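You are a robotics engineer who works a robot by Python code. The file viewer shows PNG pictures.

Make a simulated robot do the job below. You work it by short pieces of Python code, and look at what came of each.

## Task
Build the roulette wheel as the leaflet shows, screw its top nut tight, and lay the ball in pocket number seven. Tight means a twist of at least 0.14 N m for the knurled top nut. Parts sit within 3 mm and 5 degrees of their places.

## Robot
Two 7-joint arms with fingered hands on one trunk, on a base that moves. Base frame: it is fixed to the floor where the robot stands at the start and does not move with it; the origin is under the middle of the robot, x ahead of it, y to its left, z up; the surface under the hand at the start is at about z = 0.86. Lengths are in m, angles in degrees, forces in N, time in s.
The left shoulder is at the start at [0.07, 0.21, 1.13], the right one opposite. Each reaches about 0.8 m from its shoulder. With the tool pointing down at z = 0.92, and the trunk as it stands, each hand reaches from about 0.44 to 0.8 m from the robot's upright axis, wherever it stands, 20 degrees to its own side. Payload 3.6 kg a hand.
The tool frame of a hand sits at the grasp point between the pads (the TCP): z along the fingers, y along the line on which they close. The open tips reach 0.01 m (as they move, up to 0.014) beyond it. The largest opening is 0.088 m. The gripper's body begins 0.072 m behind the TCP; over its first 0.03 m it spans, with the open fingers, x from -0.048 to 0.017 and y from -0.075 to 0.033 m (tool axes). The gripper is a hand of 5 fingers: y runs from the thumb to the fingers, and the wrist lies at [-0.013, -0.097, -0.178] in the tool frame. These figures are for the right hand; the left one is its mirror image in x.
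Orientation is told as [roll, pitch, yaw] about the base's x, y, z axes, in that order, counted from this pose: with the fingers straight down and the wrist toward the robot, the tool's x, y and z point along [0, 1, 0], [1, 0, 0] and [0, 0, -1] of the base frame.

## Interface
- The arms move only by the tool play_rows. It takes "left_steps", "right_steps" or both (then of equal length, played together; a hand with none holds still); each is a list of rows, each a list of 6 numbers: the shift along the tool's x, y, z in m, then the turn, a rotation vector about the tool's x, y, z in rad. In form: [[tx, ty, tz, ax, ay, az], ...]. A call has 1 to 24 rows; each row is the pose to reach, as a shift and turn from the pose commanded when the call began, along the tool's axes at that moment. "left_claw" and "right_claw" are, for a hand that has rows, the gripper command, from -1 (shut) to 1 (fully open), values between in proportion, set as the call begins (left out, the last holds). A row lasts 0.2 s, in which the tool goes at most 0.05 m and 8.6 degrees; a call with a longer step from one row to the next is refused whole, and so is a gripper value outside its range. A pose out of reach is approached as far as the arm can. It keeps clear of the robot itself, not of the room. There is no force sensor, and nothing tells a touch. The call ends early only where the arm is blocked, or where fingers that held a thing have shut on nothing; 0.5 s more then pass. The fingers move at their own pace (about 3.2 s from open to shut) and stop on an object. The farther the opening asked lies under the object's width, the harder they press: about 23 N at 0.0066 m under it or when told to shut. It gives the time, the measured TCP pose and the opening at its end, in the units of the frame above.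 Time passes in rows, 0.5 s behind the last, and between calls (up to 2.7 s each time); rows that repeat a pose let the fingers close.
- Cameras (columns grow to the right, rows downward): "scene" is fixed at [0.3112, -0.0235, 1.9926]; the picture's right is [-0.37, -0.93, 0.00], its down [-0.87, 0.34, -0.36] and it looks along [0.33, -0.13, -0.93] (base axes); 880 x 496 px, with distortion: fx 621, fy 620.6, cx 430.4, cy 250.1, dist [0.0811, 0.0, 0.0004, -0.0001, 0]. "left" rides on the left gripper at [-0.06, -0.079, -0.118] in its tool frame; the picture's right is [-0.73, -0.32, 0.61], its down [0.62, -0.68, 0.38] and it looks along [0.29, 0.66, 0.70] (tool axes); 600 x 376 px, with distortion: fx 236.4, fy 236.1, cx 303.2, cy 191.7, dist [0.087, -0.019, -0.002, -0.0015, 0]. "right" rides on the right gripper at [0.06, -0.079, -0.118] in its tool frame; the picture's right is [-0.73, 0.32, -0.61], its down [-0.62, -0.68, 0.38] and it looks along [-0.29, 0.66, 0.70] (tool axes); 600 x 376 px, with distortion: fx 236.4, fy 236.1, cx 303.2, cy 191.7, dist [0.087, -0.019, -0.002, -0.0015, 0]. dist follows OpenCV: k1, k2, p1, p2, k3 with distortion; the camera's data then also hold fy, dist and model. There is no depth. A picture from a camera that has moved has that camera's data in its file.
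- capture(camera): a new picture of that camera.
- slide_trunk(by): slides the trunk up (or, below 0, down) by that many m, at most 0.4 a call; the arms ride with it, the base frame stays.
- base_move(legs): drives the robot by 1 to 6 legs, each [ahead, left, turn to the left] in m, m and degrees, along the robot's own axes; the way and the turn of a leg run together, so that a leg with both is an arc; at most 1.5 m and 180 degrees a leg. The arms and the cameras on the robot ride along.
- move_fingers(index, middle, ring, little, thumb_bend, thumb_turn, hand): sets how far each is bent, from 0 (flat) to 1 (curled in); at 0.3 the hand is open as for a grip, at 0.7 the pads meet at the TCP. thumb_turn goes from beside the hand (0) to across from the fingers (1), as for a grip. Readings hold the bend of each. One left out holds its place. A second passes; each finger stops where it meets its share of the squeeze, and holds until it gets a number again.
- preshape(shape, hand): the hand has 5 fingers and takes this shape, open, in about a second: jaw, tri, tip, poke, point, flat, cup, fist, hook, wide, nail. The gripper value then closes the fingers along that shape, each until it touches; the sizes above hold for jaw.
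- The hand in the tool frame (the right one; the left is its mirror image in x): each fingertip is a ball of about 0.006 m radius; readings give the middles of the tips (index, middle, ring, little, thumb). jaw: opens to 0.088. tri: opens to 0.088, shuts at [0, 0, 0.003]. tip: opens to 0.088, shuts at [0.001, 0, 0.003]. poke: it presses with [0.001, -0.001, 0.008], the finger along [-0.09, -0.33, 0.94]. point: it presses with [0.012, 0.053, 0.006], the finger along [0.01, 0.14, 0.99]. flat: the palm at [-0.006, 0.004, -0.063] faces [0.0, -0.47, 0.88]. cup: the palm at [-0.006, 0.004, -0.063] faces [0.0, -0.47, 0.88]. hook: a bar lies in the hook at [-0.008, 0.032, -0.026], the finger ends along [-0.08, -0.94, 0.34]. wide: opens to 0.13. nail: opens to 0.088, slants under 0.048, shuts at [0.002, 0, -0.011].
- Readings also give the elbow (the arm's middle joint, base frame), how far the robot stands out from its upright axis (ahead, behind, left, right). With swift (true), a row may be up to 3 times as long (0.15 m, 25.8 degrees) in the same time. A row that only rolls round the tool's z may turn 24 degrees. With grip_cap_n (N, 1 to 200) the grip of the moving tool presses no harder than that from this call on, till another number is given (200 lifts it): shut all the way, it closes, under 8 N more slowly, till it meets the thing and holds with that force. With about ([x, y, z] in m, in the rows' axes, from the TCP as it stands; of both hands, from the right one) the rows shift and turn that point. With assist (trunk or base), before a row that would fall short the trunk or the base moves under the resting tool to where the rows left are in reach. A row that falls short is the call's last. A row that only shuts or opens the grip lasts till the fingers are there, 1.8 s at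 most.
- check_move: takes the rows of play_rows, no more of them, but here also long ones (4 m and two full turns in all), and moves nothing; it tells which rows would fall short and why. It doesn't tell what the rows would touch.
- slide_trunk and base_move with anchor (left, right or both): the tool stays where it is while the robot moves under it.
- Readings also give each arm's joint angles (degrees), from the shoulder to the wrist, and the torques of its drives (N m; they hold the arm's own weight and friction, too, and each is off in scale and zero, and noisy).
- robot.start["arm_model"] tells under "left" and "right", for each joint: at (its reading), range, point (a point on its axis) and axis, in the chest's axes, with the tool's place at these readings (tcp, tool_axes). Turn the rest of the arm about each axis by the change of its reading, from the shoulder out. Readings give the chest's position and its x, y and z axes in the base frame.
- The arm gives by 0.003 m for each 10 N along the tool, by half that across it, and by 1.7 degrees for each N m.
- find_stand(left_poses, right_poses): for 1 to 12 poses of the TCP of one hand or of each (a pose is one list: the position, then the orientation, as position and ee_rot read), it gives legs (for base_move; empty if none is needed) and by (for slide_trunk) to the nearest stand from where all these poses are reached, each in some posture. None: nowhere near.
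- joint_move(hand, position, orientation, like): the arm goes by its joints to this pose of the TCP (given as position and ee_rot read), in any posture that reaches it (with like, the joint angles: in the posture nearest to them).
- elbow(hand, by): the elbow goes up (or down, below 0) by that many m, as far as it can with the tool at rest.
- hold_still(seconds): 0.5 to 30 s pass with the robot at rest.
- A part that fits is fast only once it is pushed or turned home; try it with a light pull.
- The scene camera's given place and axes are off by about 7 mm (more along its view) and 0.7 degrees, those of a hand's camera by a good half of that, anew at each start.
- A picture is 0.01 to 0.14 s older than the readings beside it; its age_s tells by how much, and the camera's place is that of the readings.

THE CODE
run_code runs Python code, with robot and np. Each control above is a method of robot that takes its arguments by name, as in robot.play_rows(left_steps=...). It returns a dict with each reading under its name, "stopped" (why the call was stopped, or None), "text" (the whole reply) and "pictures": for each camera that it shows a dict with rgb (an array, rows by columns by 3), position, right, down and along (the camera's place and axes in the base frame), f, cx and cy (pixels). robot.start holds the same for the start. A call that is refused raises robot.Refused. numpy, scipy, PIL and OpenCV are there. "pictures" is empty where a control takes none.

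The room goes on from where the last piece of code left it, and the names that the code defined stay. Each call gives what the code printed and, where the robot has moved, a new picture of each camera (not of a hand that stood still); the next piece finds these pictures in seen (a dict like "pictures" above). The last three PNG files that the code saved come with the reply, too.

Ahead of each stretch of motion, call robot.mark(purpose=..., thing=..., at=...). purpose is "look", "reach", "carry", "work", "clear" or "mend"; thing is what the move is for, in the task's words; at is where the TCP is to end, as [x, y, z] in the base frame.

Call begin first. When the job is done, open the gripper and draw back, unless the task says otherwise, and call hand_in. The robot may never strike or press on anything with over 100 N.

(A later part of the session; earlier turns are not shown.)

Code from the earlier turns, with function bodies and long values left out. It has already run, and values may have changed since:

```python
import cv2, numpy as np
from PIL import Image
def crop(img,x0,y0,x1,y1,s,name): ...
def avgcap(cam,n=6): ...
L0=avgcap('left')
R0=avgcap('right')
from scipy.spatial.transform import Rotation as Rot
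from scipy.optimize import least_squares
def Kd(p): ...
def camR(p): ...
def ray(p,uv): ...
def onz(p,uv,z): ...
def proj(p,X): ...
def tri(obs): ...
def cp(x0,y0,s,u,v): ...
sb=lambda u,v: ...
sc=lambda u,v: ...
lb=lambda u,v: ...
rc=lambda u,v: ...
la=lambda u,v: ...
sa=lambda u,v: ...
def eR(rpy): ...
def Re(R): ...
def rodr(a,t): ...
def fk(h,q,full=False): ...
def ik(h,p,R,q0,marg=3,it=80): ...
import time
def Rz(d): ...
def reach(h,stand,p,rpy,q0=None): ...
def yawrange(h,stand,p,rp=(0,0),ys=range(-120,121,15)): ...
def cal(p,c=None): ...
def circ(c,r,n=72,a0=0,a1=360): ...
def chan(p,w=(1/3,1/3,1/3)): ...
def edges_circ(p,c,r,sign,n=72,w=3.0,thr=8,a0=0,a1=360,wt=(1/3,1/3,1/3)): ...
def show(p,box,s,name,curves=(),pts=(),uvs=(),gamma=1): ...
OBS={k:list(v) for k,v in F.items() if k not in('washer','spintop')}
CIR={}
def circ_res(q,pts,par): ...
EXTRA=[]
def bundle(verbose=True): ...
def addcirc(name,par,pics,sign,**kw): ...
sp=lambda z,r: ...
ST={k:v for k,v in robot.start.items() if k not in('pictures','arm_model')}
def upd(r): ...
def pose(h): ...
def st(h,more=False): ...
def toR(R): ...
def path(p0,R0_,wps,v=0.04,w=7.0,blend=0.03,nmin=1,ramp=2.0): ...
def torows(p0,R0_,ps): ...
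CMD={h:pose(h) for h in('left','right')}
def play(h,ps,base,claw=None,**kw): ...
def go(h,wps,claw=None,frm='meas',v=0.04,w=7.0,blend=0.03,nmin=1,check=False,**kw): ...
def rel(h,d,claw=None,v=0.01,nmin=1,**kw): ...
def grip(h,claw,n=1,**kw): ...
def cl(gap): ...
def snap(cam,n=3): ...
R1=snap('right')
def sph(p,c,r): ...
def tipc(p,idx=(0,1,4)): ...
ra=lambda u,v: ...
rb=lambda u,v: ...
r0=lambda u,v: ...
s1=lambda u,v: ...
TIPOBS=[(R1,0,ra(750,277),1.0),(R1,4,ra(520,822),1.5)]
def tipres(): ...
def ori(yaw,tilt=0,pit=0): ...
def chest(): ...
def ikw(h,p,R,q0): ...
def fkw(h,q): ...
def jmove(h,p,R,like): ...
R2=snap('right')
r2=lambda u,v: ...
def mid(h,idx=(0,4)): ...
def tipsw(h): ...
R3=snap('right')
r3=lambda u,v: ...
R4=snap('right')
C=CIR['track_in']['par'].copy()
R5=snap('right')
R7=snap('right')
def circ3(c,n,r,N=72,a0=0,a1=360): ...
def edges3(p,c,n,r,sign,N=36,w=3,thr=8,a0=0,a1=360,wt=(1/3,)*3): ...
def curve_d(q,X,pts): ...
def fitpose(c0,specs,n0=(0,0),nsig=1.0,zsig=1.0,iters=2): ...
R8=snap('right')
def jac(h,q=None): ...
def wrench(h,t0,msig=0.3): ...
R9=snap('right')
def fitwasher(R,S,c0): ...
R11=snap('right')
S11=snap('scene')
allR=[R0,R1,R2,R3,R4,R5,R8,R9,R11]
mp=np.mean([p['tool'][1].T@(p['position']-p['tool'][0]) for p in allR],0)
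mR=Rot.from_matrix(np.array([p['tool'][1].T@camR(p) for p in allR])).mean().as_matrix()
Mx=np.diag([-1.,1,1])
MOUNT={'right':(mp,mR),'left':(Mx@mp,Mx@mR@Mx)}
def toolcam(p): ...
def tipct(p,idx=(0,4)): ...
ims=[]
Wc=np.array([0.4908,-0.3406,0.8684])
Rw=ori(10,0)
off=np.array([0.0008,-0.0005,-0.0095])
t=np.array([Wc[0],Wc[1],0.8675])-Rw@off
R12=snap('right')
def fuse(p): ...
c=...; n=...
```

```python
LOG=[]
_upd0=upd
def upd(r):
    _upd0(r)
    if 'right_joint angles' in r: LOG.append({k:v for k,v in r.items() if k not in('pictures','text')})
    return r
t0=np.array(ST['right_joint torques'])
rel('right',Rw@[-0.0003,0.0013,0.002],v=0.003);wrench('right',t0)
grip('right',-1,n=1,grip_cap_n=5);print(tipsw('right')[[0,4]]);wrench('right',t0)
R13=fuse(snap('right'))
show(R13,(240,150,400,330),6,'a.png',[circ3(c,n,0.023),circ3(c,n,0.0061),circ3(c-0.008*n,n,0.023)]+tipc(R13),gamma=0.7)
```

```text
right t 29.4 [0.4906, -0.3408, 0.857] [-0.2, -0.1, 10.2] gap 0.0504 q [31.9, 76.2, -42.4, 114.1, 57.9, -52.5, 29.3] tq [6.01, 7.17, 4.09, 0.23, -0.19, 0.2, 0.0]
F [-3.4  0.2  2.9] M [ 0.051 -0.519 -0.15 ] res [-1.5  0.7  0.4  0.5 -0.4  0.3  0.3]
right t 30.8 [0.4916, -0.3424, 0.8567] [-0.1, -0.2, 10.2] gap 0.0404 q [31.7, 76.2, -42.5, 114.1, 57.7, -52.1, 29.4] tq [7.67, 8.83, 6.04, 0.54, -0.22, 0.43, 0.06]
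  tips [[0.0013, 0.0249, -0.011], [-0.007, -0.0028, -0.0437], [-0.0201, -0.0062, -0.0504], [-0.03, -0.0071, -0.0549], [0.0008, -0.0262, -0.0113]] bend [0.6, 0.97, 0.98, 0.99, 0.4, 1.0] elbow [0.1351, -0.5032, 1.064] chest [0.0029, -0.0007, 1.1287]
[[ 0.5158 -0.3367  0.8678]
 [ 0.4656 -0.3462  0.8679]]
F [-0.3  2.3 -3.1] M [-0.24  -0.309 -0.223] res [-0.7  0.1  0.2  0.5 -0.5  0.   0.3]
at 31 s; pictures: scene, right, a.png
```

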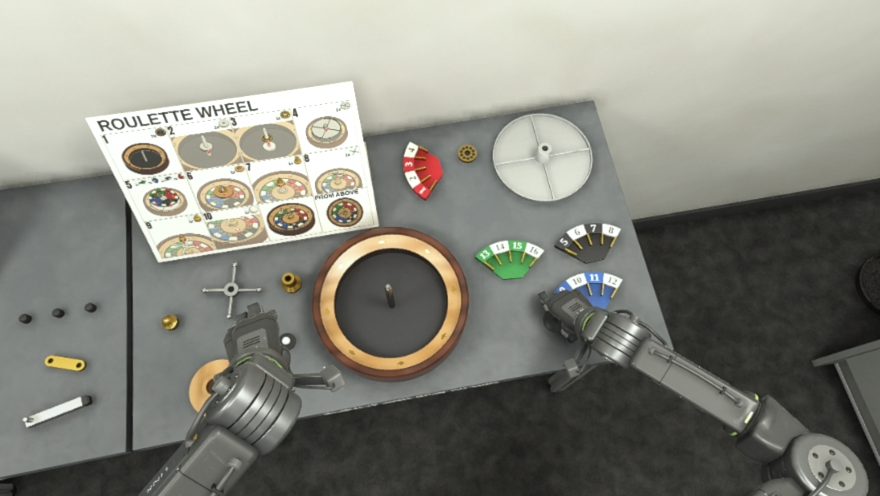

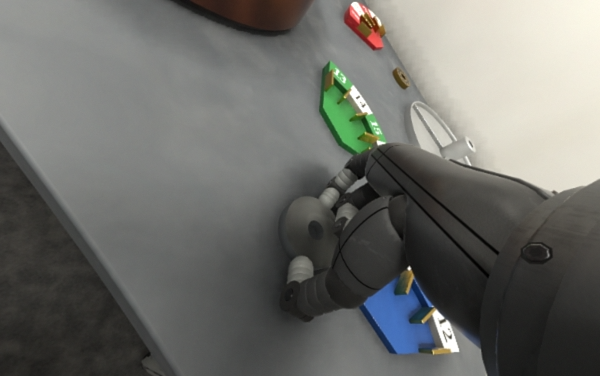

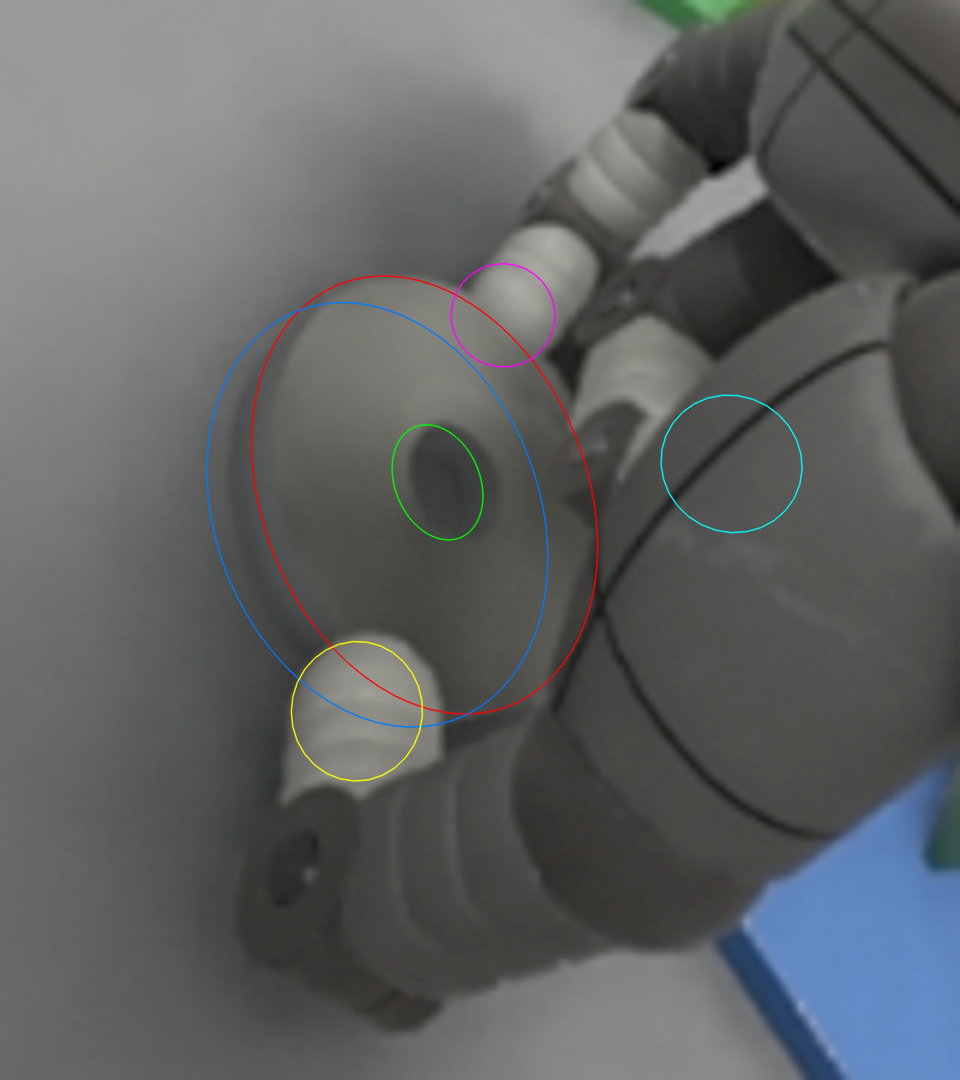

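```python
robot.mark(purpose='carry',thing='washer',at=[C[0],C[1],0.875])
p,R=CMD['right']
play('right',[(p+[0,0,z],R) for z in (0.001,0.003,0.007,0.013,0.021,0.028,0.032)],CMD['right']);st('right',True);print(CMD['right'][0])
R14=fuse(snap('right'));S14=snap('scene')
c,n,E=fitwasher(R14,None,R14['tool'][0]+R14['tool'][1]@[0,-0.0005,-0.0115])
print('in tool',R14['tool'][1].T@(c-R14['tool'][0]))
show(R14,(240,150,400,330),6,'a.png',[circ3(c,n,0.023),circ3(c,n,0.0061),circ3(c-0.008*n,n,0.023)]+tipc(R14),gamma=0.7)
```

```text
right t 32.6 [0.4926, -0.3413, 0.8878] [-0.2, -0.1, 10.2] gap 0.0402 q [34.7, 77.4, -40.5, 115.6, 61.5, -56.2, 28.4] tq [8.57, 8.47, 6.92, 0.87, -0.14, 0.48, 0.02]
  tips [[0.0013, 0.0249, -0.011], [-0.0062, -0.0021, -0.0478], [-0.0208, -0.0052, -0.0536], [-0.0308, -0.0043, -0.0575], [0.0, -0.0262, -0.0112]] bend [0.6, 1.0, 1.0, 1.0, 0.4, 1.0] elbow [0.1375, -0.505, 1.0736] chest [0.0031, -0.0008, 1.1287]
[ 0.4928 -0.3414  0.888 ]
c [ 0.4925 -0.3412  0.9002] tilt [-2.8622 -2.9552] sd [1.02 0.46 1.14] [2.4 2.3] n [3, 1, 10] rms 0.09
in tool [ 0.0005  0.0005 -0.0121]
at 33 s; pictures: scene, right, a.png
```

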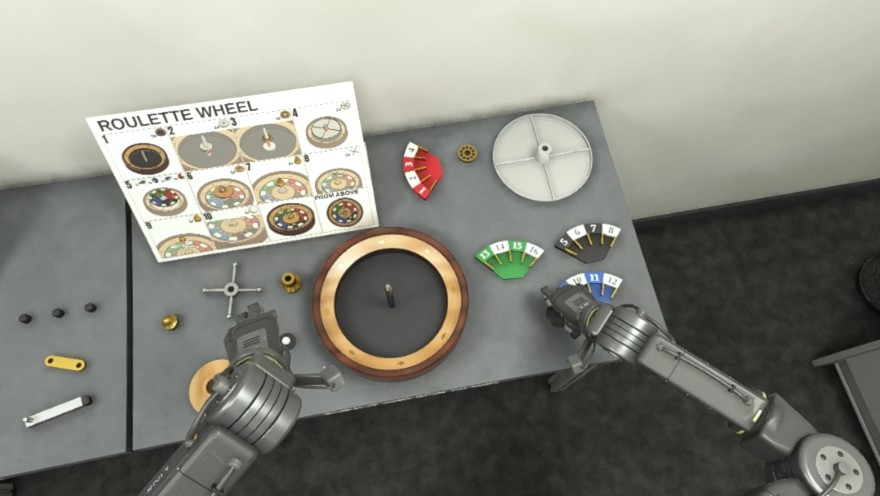

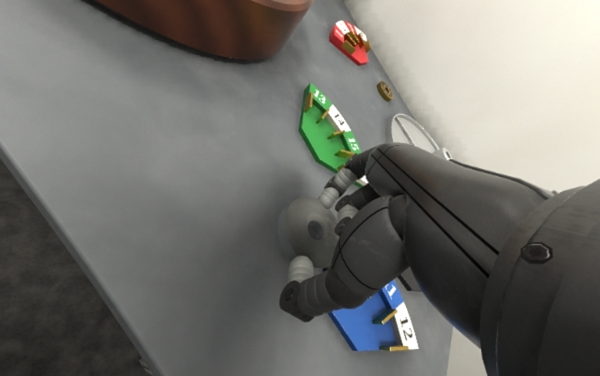

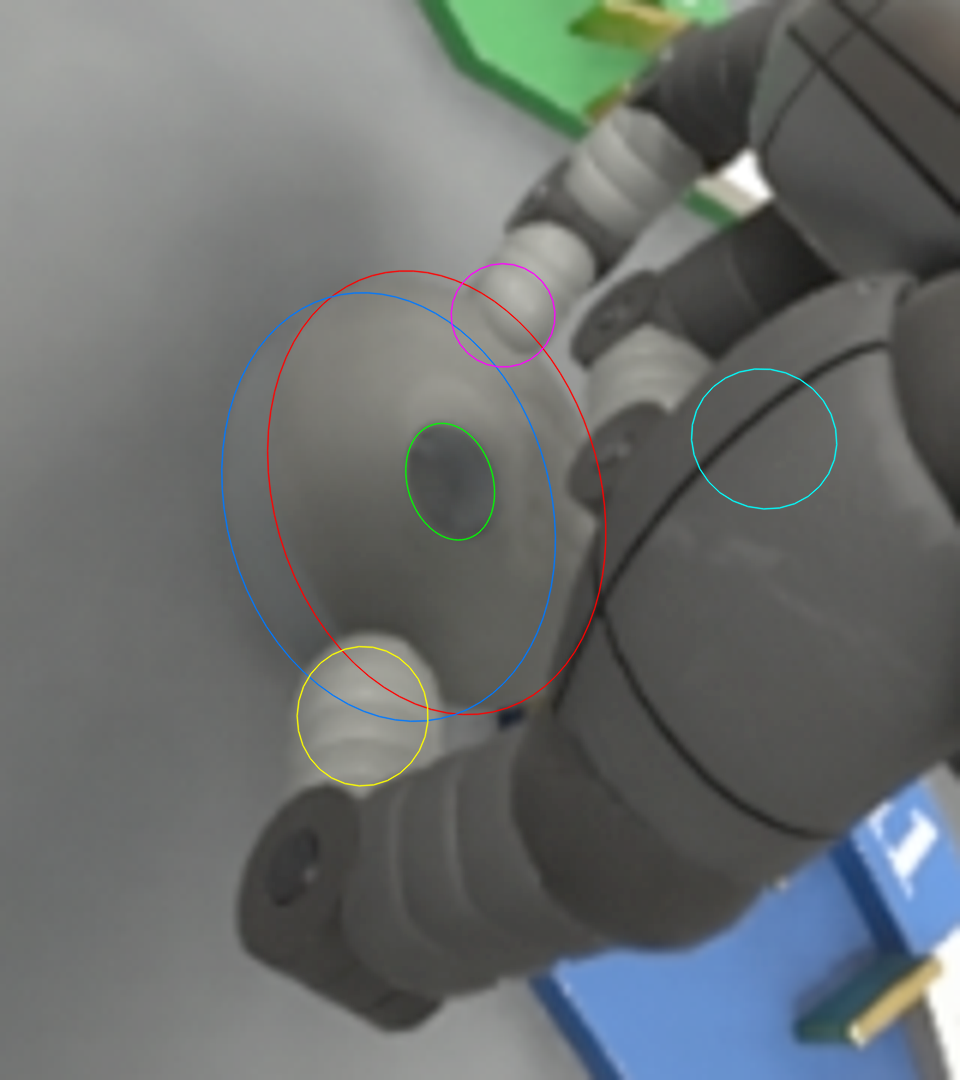

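```python
Rw=ori(20,0)
go('right',[([0.52,-0.29,0.99],ori(13,0)),([C[0],C[1],1.025],Rw)],frm='cmd',v=0.03,blend=0.05);print(CMD['right'][0]);st('right',True)
R15=fuse(snap('right'));S15=snap('scene')
sp=lambda z,r:circ([C[0],C[1],z],r)
cs=[sp(0.874,0.0058),sp(0.980,0.0058),sp(0.9915,0.004),sp(C[2],C[3])]
show(R15,(150,130,450,376),4,'a.png',cs,gamma=0.7)
show(R0,(70,50,130,140),12,'b.png',cs)
show(L0,(455,115,520,195),12,'c.png',cs)
```

```text
right t 36.7 [0.629, -0.071, 1.0231] [-0.4, -0.1, 20.3] gap 0.0398 q [93.9, 29.3, -82.6, 84.3, 70.4, -69.4, 37.4] tq [16.1, 0.21, 6.63, -0.18, -0.28, 0.5, 0.04]
[ 0.6287 -0.0705  1.025 ]
right t 36.7 [0.629, -0.071, 1.0231] [-0.4, -0.1, 20.3] gap 0.0398 q [93.9, 29.3, -82.6, 84.3, 70.4, -69.4, 37.4] tq [16.1, 0.21, 6.63, -0.18, -0.28, 0.5, 0.04]
  tips [[0.0013, 0.0248, -0.0107], [-0.0062, -0.0021, -0.0478], [-0.0208, -0.0052, -0.0536], [-0.0308, -0.0043, -0.0575], [0.0014, -0.0267, -0.0112]] bend [0.6, 1.0, 1.0, 1.0, 0.39, 1.0] elbow [0.3527, -0.334, 1.1522] chest [0.0032, 0.0014, 1.1306]
at 37 s; pictures: scene, right, a.png, b.png, c.png
```

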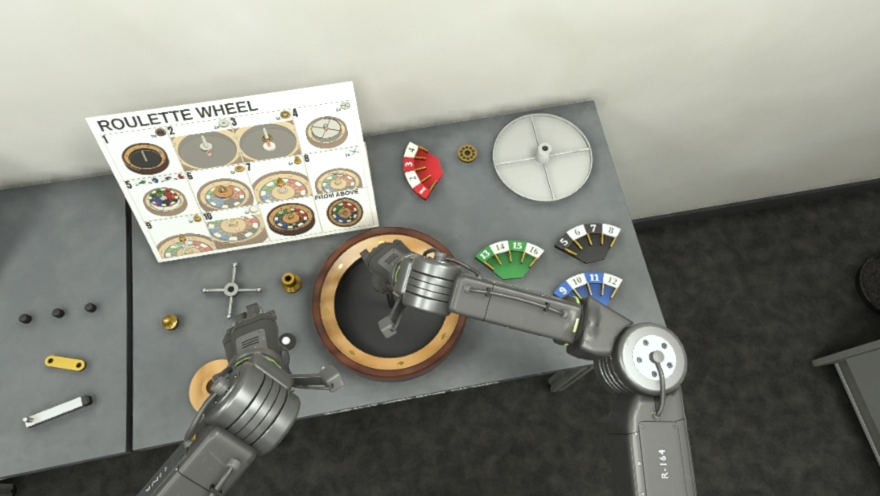

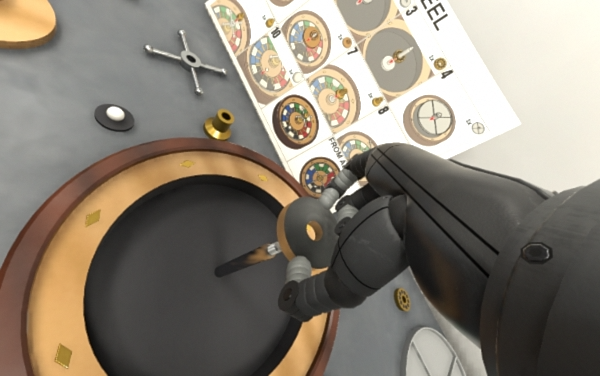

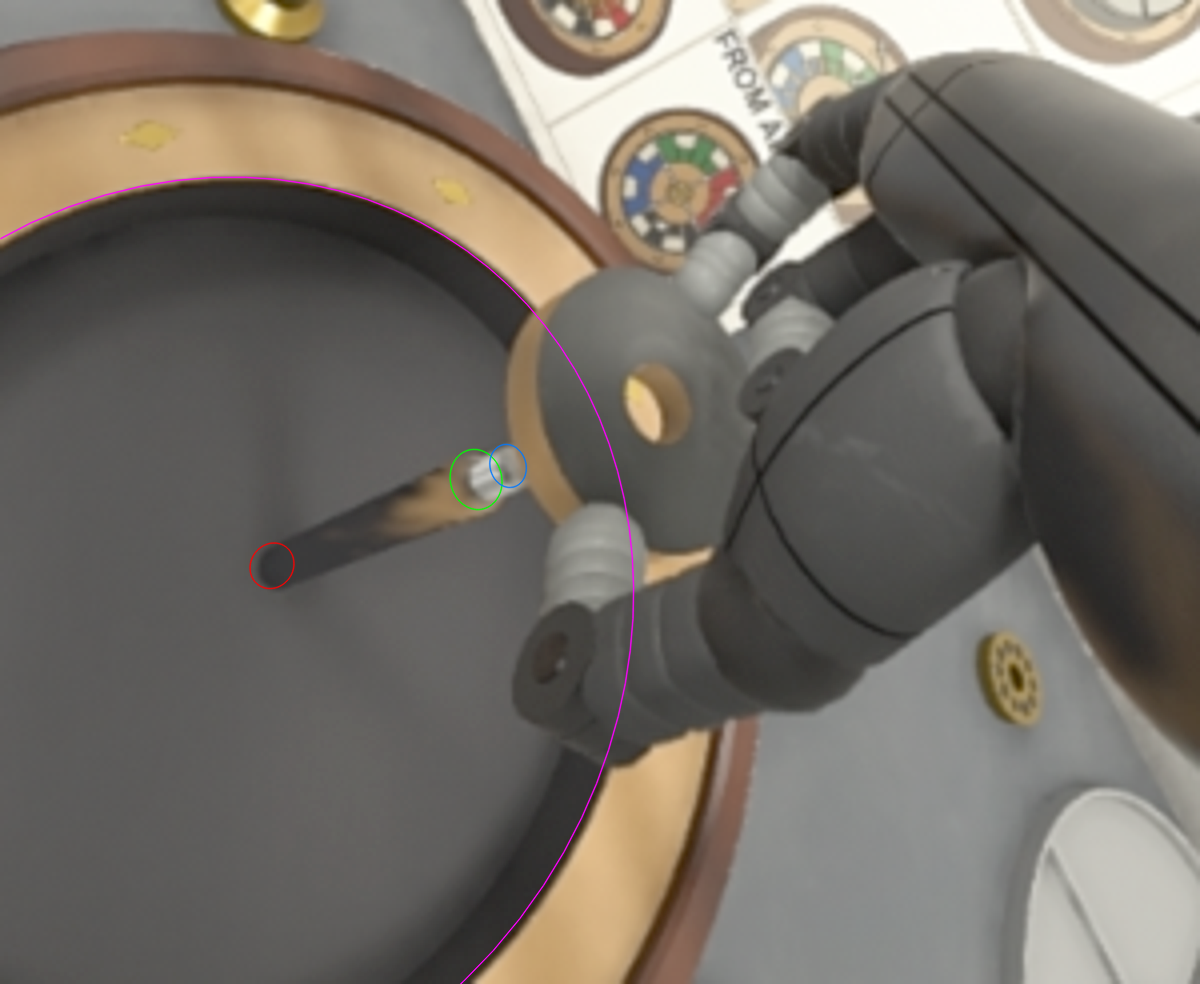

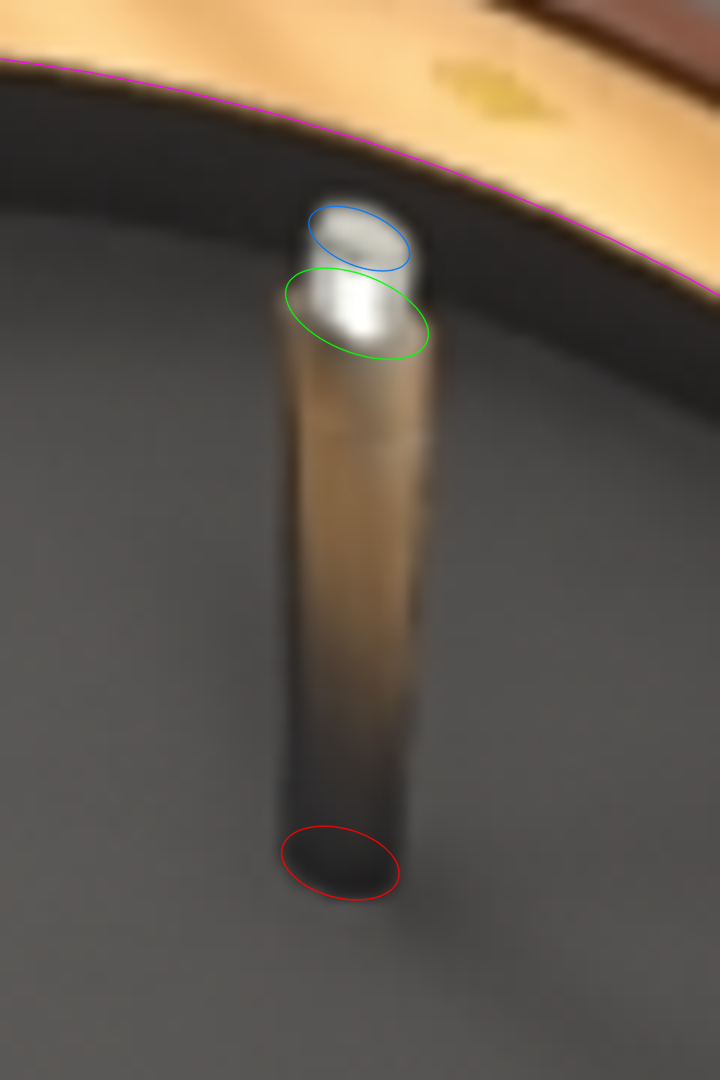

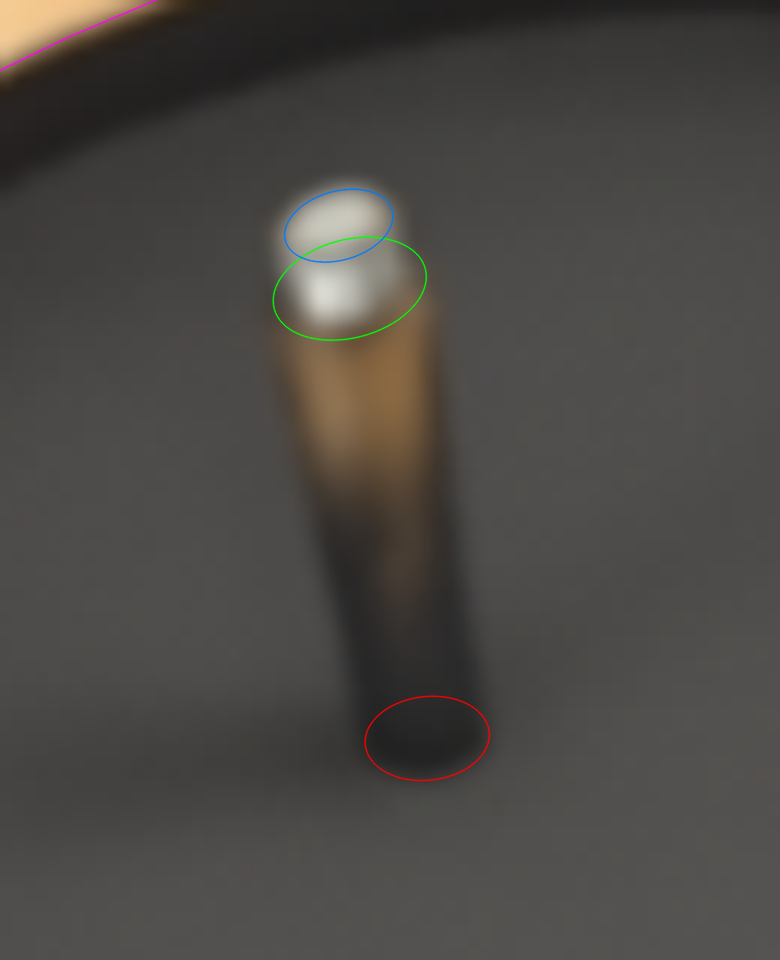

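```python
for p in (R0,R1,R2,R3,L0): fuse(p)
def tipres():
    return np.concatenate([(proj(cal(toolcam(p)),p['tips'][i])-uv)/sg for p,i,uv,sg in TIPOBS])
EXTRA[0]=tipres
def tipobs(p,i,du,dv,sg): TIPOBS.append((p,i,proj(cal(toolcam(p)),p['tips'][i])+np.array([du,dv])/8,sg))
tipobs(R0,0,2,0,1);tipobs(R2,0,2,-2,1);tipobs(R7,0,3,2,.8);tipobs(R9,0,2,1,.8);tipobs(R11,0,2,-2,.8);tipobs(R0,4,5,2,2);tipobs(R2,4,8,-6,2);tipobs(R9,4,10,-4,1.5);tipobs(R11,4,10,-2,1.5)
show(R15,(255,225,305,275),18,'a.png',cs)
show(R15,(0,0,260,160),5,'b.png')
show(R15,(190,0,530,200),4.5,'c.png')
```

```text
at 37 s; pictures: a.png, b.png, c.png
```

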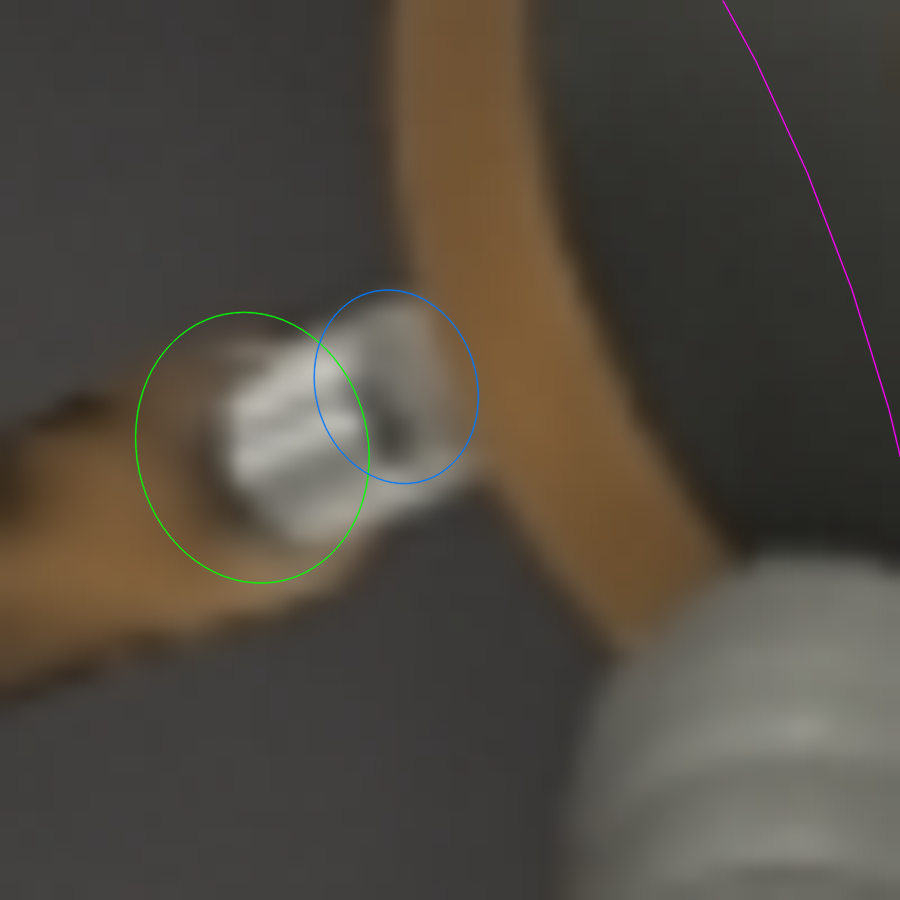

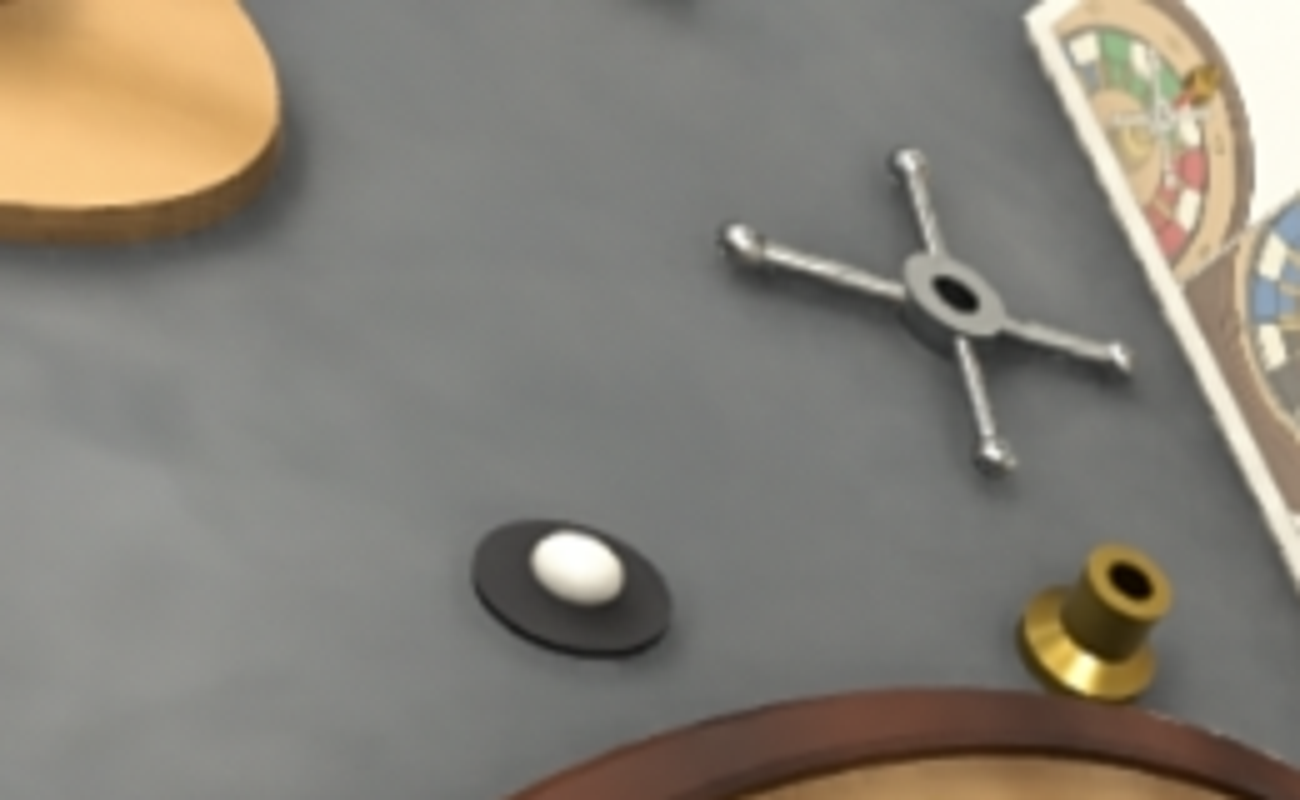

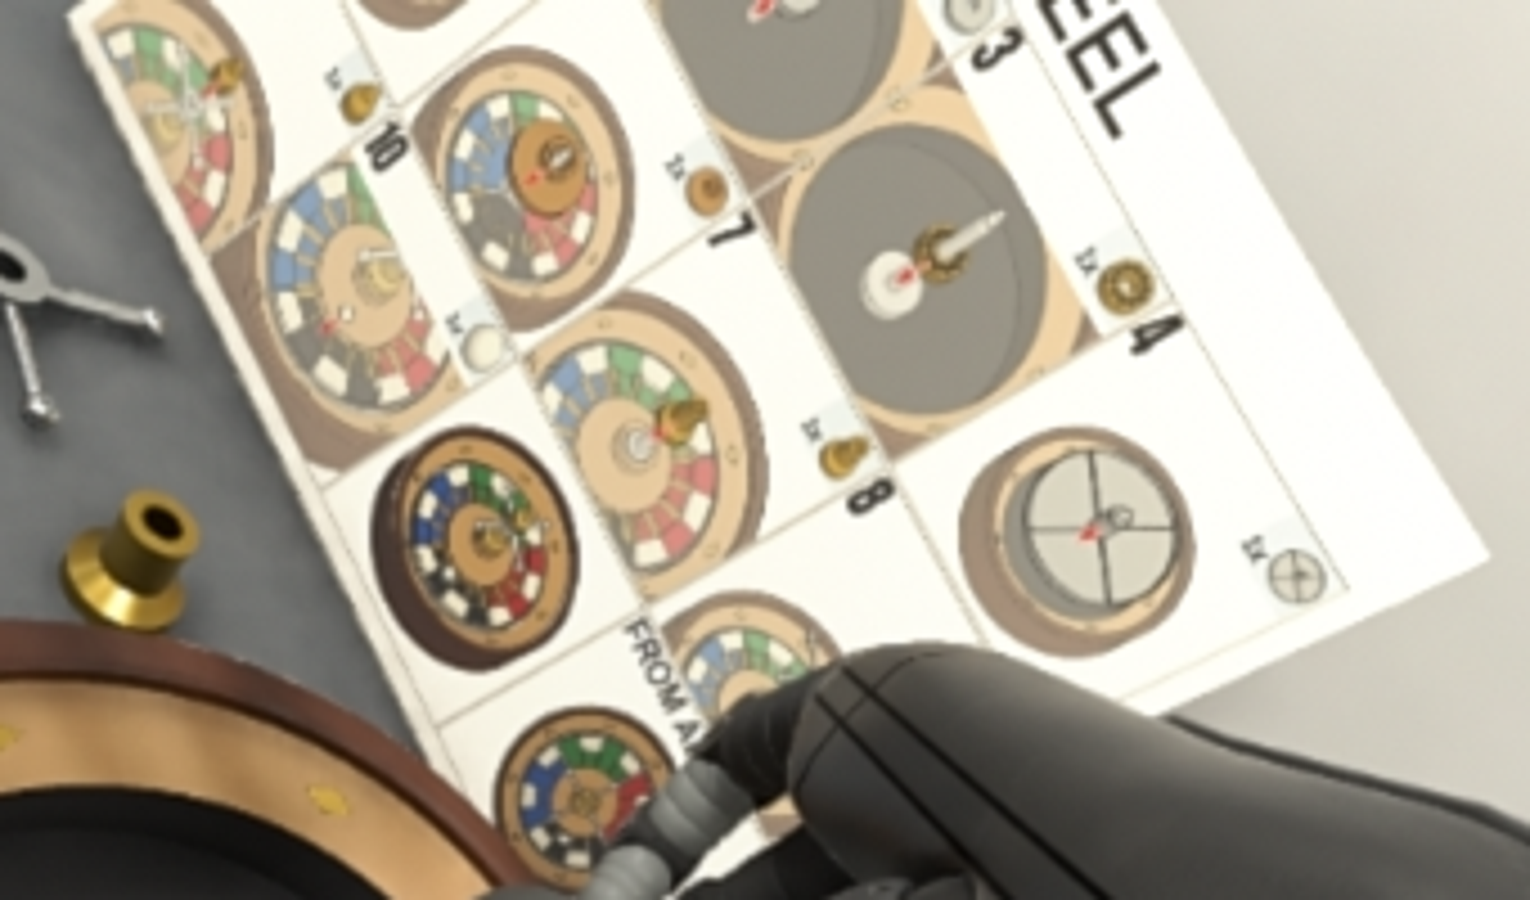

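```python
q5=lambda u,v:cp(0,0,5,u,v);q4=lambda u,v:cp(150,130,4,u,v)
for k,uv in dict(turtop=q5(1130,580),cross=q5(956,294),ball=q5(578.5,567.5),d1=q4(148,136),d2=q4(451,191),bearing=q4(1017,677),leafBL=q5(1024,20)).items(): OBS[k].append((R15,uv))
OBS['spintop']=[(R0,cp(70,50,12,363,235)),(L0,cp(455,115,12,338,225)),(R15,cp(255,225,18,412,392))]
addcirc('track_in',CIR['track_in']['par'],[R15],1,n=60,thr=25,w=3,a0=30,a1=290)
def bundle_f():
    t=time.time();bundle();print('time',time.time()-t)
bundle_f()
C=CIR['track_in']['par'].copy();print(R15['own'])
RB=(1,0,-1)
specs=[dict(p=R15,r=0.023,sign=1,kw=dict(a0=85,a1=180,w=3,thr=6,wt=RB)),dict(p=R15,r=0.023,dz=-0.008,sign=-1,kw=dict(a0=95,a1=180,w=3,thr=6,wt=RB)),
dict(p=R15,r=0.0062,sign=-1,kw=dict(w=3,thr=5,wt=RB)),dict(p=R15,r=0.0228,sign=1,kw=dict(a0=222,a1=243,w=3,thr=15,N=8)),dict(p=R15,r=0.0229,sign=1,kw=dict(a0=45,a1=70,w=2,thr=5,N=8,wt=RB)),dict(p=R15,r=0.0227,sign=1,kw=dict(a0=-8,a1=2,w=2,thr=25,N=5))]
def toolpose(p):
    q={k:v for k,v in p.items()};tp,tR=p['tool'];o=p.get('own',np.zeros(6));Ro=Rot.from_rotvec(o[3:]).as_matrix()
    return p['position']+o[:3]+Ro@(tp-p['position']),Ro@tR
tp,tR=toolpose(R15)
c,n,E=fitpose(tp+tR@[0,0,-0.012],specs)
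print('in tool',tR.T@(c-tp),tR.T@n,'tcp',tp)
show(R15,(255,180,355,285),10,'a.png',[circ3(c,n,0.023),circ3(c,n,0.0062),circ3(c-0.008*n,n,0.023),circ3(c-0.008*n,n,0.0062),sp(0.980,0.006),sp(0.9915,0.004)],uvs=np.concatenate(E),gamma=0.7)
```

```text
bearing [ 0.8722 -0.3271  0.8688] [0.1 0.3 0.  0.1 0.2]
hubtop [ 0.8065 -0.4637  0.9024] [0.1 0.2 0. ]
turtop [0.7438 0.089  0.8951] [0.1 0.2 0.1 0.1]
cross [0.7732 0.195  0.8708] [0.1 0.2 0.1]
ball [0.6423 0.1305 0.8684] [0.1 0.1 0. ]
d1 [0.6529 0.0413 0.9072] [0.3 0.4 0.2 0.4 0.4]
d2 [ 0.7251 -0.0084  0.9076] [0.3 0.2 0.4 0.1 0.5]
d3 [ 0.7415 -0.0942  0.9074] [0.3 0.4 0.1 0.4]
d4 [ 0.6918 -0.1667  0.9075] [0.2 0.2 0.4 0.2 0.4]
d5 [ 0.6058 -0.1829  0.9076] [0.4 0.3]
d6 [ 0.5337 -0.1335  0.9063] [0.1 0.1]
d7 [ 0.5168 -0.0464  0.9099] [0.1 0. ]
d8 [0.5678 0.0259 0.9029] [0.1 0.1]
leafBL [0.879  0.3068 0.863 ] [0.  0.2 0.1]
g14a [ 0.6697 -0.2856  0.8722] [0.1 0.  0.3 0.3]
g14b [ 0.6659 -0.323   0.8711] [0. 0.]
g16b [ 0.6213 -0.3791  0.8715] [0. 0.]
b8a [ 0.6286 -0.5058  0.8725] [0.1 0.1]
gin [ 0.6012 -0.2838  0.8651] [0.2 0.1 0.1]
spintop [ 0.6289 -0.0705  0.9913] [0.7 0.3 0.6]
track_in [ 0.6291 -0.0706  0.9019  0.1027] [(72, 0.08), (61, 0.11), (61, 0.14), (26, 0.13), (49, 0.1), (26, 0.25), (37, 0.16)]
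washer [ 0.4899 -0.3289  0.8686  0.023 ] [(36, 0.1), (36, 0.11), (36, 0.09), (29, 0.11)]
rotor_rim [ 0.8067 -0.4634  0.8719  0.1001] [(72, 0.12), (20, 0.12), (18, 0.3)]
washer_hole [ 0.4899 -0.3289  0.8686  0.0061] [(24, 0.05), (18, 0.09), (16, 0.19), (16, 0.11), (24, 0.12)]
hub_hole [ 0.8066 -0.4638  0.9025  0.0059] [(13, 0.19), (16, 0.12), (16, 0.11), (16, 0.19)]
scene [ 1.0689 -0.9741  8.0612] [-0.2587 -0.095   0.5742] sd [2.6 2.6 1.7]
left [0.7126 1.3987 0.4978] [0.0478 0.0856 0.0489] sd [1.1 1.3 1.1]
right [-3.4294  0.5067 -4.4951] [ 0.4003 -0.0585 -0.2186] sd [0.3 0.3 0.8]
time 6.482859373092651
[ 0.0001  0.0002 -0.0002  0.0019  0.0018 -0.0001]
c [ 0.6284 -0.0699  1.0346] tilt [-0.3112 -0.8074] sd [0.16 0.05 0.2 ] [0.2 0.3] n [36, 34, 36, 8, 8, 2] rms 0.3
in tool [ 0.0009  0.     -0.0117] [-0.0154 -0.0093 -0.9998] tcp [ 0.6287 -0.0707  1.0229]
at 37 s; pictures: a.png
```

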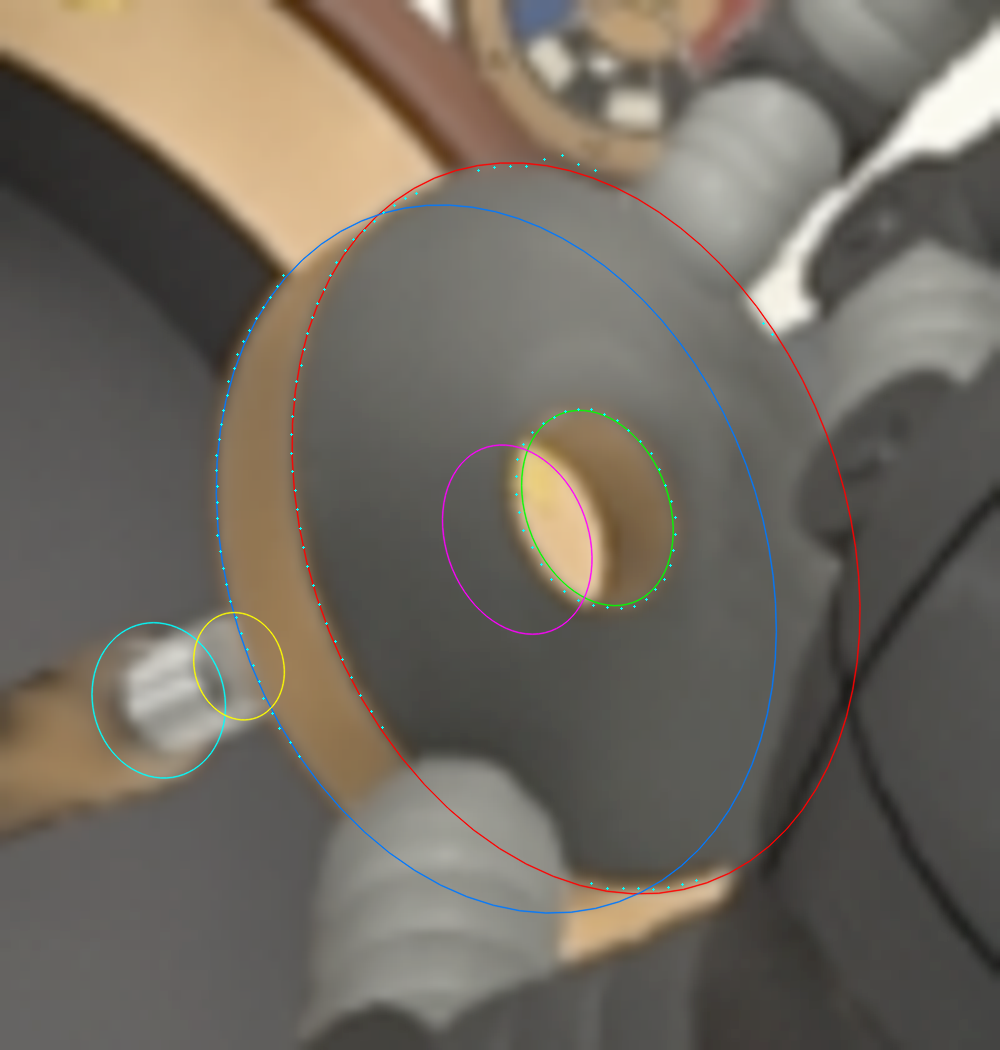

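```python
SP=np.array([0.6290,-0.0706])
rel('right',[0.0006,-0.0007,-0.0436],v=0.012)
R16=fuse(snap('right'))
tp,tR=R16['tool'];c=tp+tR@[0.0009,0,-0.0117];print(tp,c)
sp=lambda z,r:circ([SP[0],SP[1],z],r)
show(R16,(295,208,335,252),22,'a.png',gamma=0.7)
show(R16,(255,180,355,285),10,'b.png',[circ3(c,n,0.023),circ3(c,n,0.0062),sp(0.9915,0.004)],gamma=0.7)
```

```text
right t 38.2 [0.6296, -0.0714, 0.9781] [-0.3, 0.0, 20.3] gap 0.0398 q [89.4, 30.1, -84.0, 85.9, 66.2, -65.8, 39.2] tq [15.79, 0.57, 6.59, 0.06, -0.43, 0.52, 0.12]
[ 0.6282 -0.0709  0.9781] [ 0.6279 -0.07    0.9898]
at 38 s; pictures: scene, right, a.png, b.png
```

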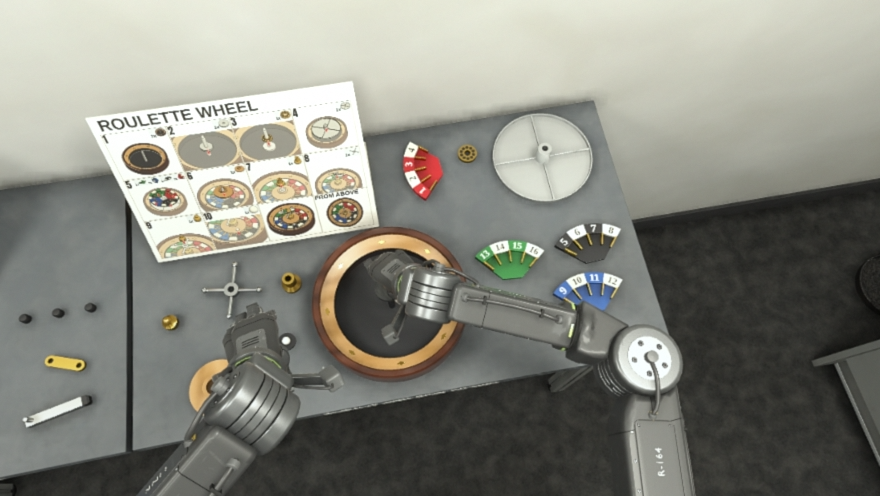

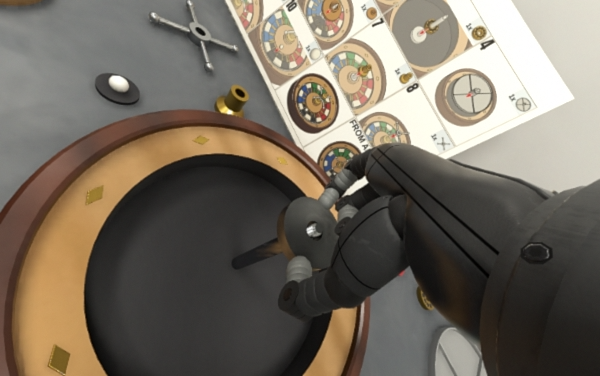

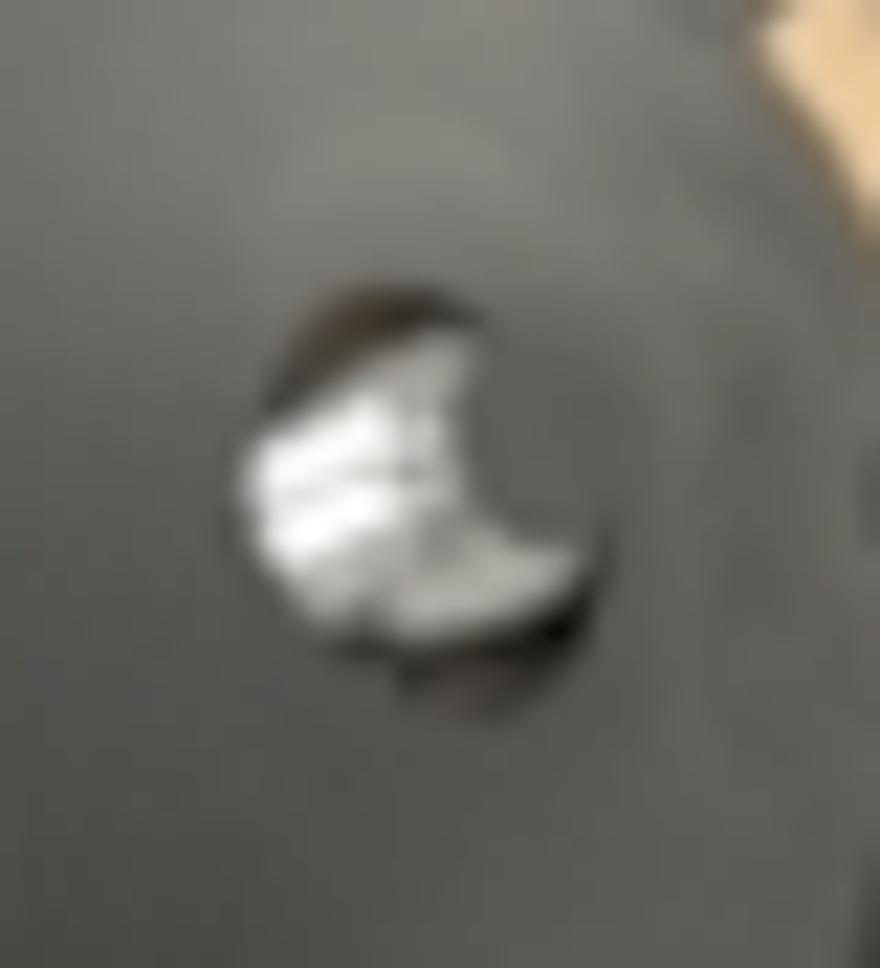

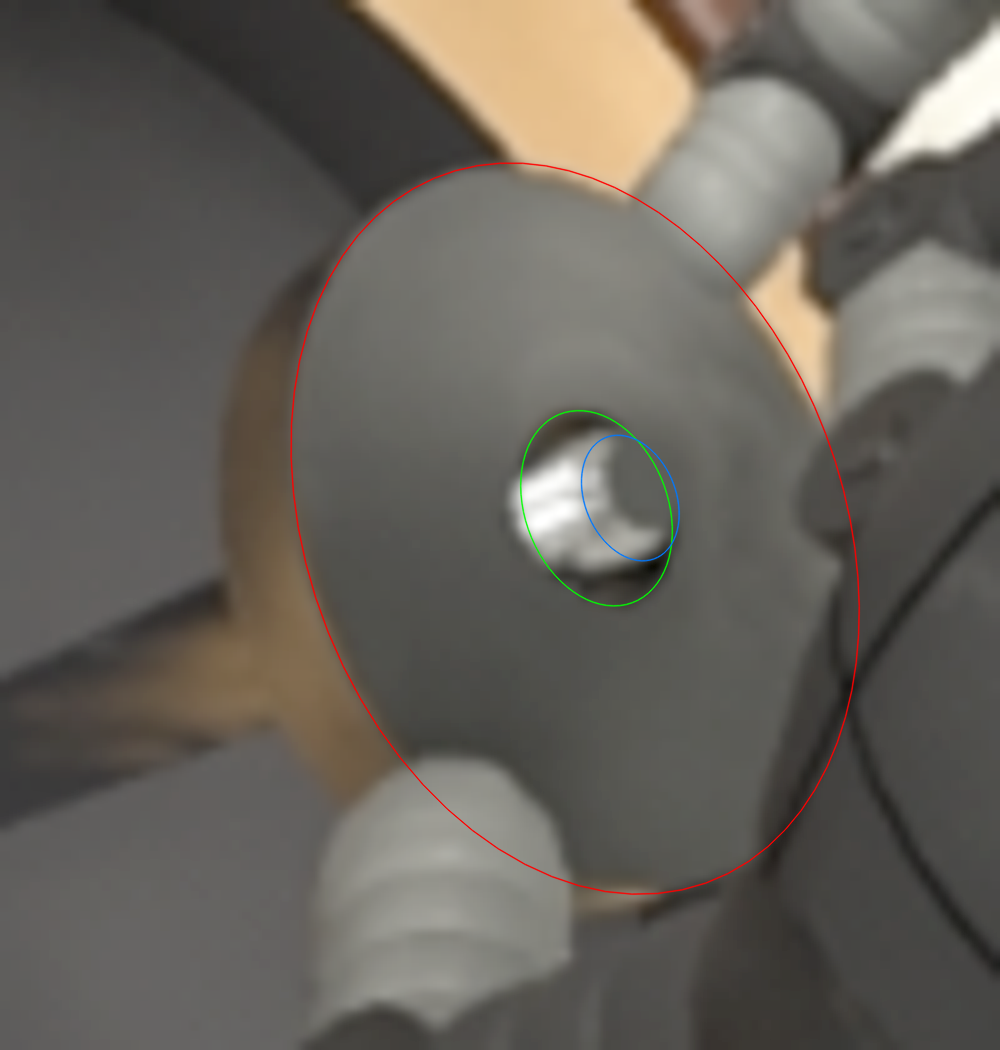

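```python
def localize(p,circles=None,points=(),ps=0.0006,rs=0.1,quiet=False):
    circles=circles or [(CIR['track_in']['par'],1,dict(n=120,thr=25,w=3))]
    p['own']=np.zeros(6)
    for it in range(2):
        E=[edges_circ(p,par[:3],par[3],sg,**kw) for par,sg,kw in circles]
        def f(x):
            p['own']=x;q=cal(p)
            return np.concatenate([circ_res(q,e,par)/0.3 for e,(par,_,_) in zip(E,circles) if len(e)]+[(proj(q,X)-uv)/0.35 for X,uv in points]+[x/np.r_[[ps]*3,[np.radians(rs)]*3]])
        s=least_squares(f,p['own'],loss='soft_l1' if it==0 else 'cauchy',f_scale=1.5,x_scale=0.001);p['own']=s.x
    sd=np.sqrt(np.diag(np.linalg.pinv(s.jac.T@s.jac)))
    if not quiet: print('own',np.round(s.x[:3]*1000,2),np.round(np.degrees(s.x[3:]),2),'sd',np.round(sd[:3]*1000,2),'n',[len(e) for e in E],'med',round(float(np.median(np.abs(s.fun)))*.3,2))
    return toolpose(p)
tp,tR=localize(R16);c=tp+tR@[0.0009,0,-0.0117];print(tp,c)
specs=[dict(p=R16,r=0.023,sign=1,kw=dict(a0=115,a1=180,w=3,thr=4,wt=RB)),dict(p=R16,r=0.023,sign=-1,kw=dict(a0=70,a1=105,w=2,thr=6,N=12)),dict(p=R16,r=0.023,dz=-0.008,sign=-1,kw=dict(a0=115,a1=180,w=3,thr=4,wt=RB)),
dict(p=R16,r=0.0228,sign=1,kw=dict(a0=222,a1=235,w=3,thr=10,N=8)),dict(p=R16,r=0.0228,sign=1,kw=dict(a0=37,a1=60,w=2,thr=15,N=12)),dict(p=R16,r=0.0228,sign=1,kw=dict(a0=-8,a1=2,w=2,thr=15,N=5))]
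c,n,E=fitpose(c,specs);print(tR.T@(c-tp))
show(R16,(255,180,355,285),10,'b.png',[circ3(c,n,0.023),circ3(c,n,0.0062),sp(0.9915,0.004),sp(0.993,0.004)],uvs=np.concatenate(E),gamma=0.7)
```

```text
own [ 0.24 -0.42 -0.12] [-0.04 -0.03 -0.01] sd [0.25 0.35 0.22] n [68] med 0.09
[ 0.6285 -0.0714  0.978 ] [ 0.6282 -0.0705  0.9897]
c [ 0.6286 -0.0706  0.9894] tilt [-0.1542  0.3039] sd [0.25 0.05 0.31] [0.2 0.4] n [31, 12, 28, 5, 12, 5] rms 0.2
[ 0.0007  0.0003 -0.0114]
at 38 s; pictures: b.png
```

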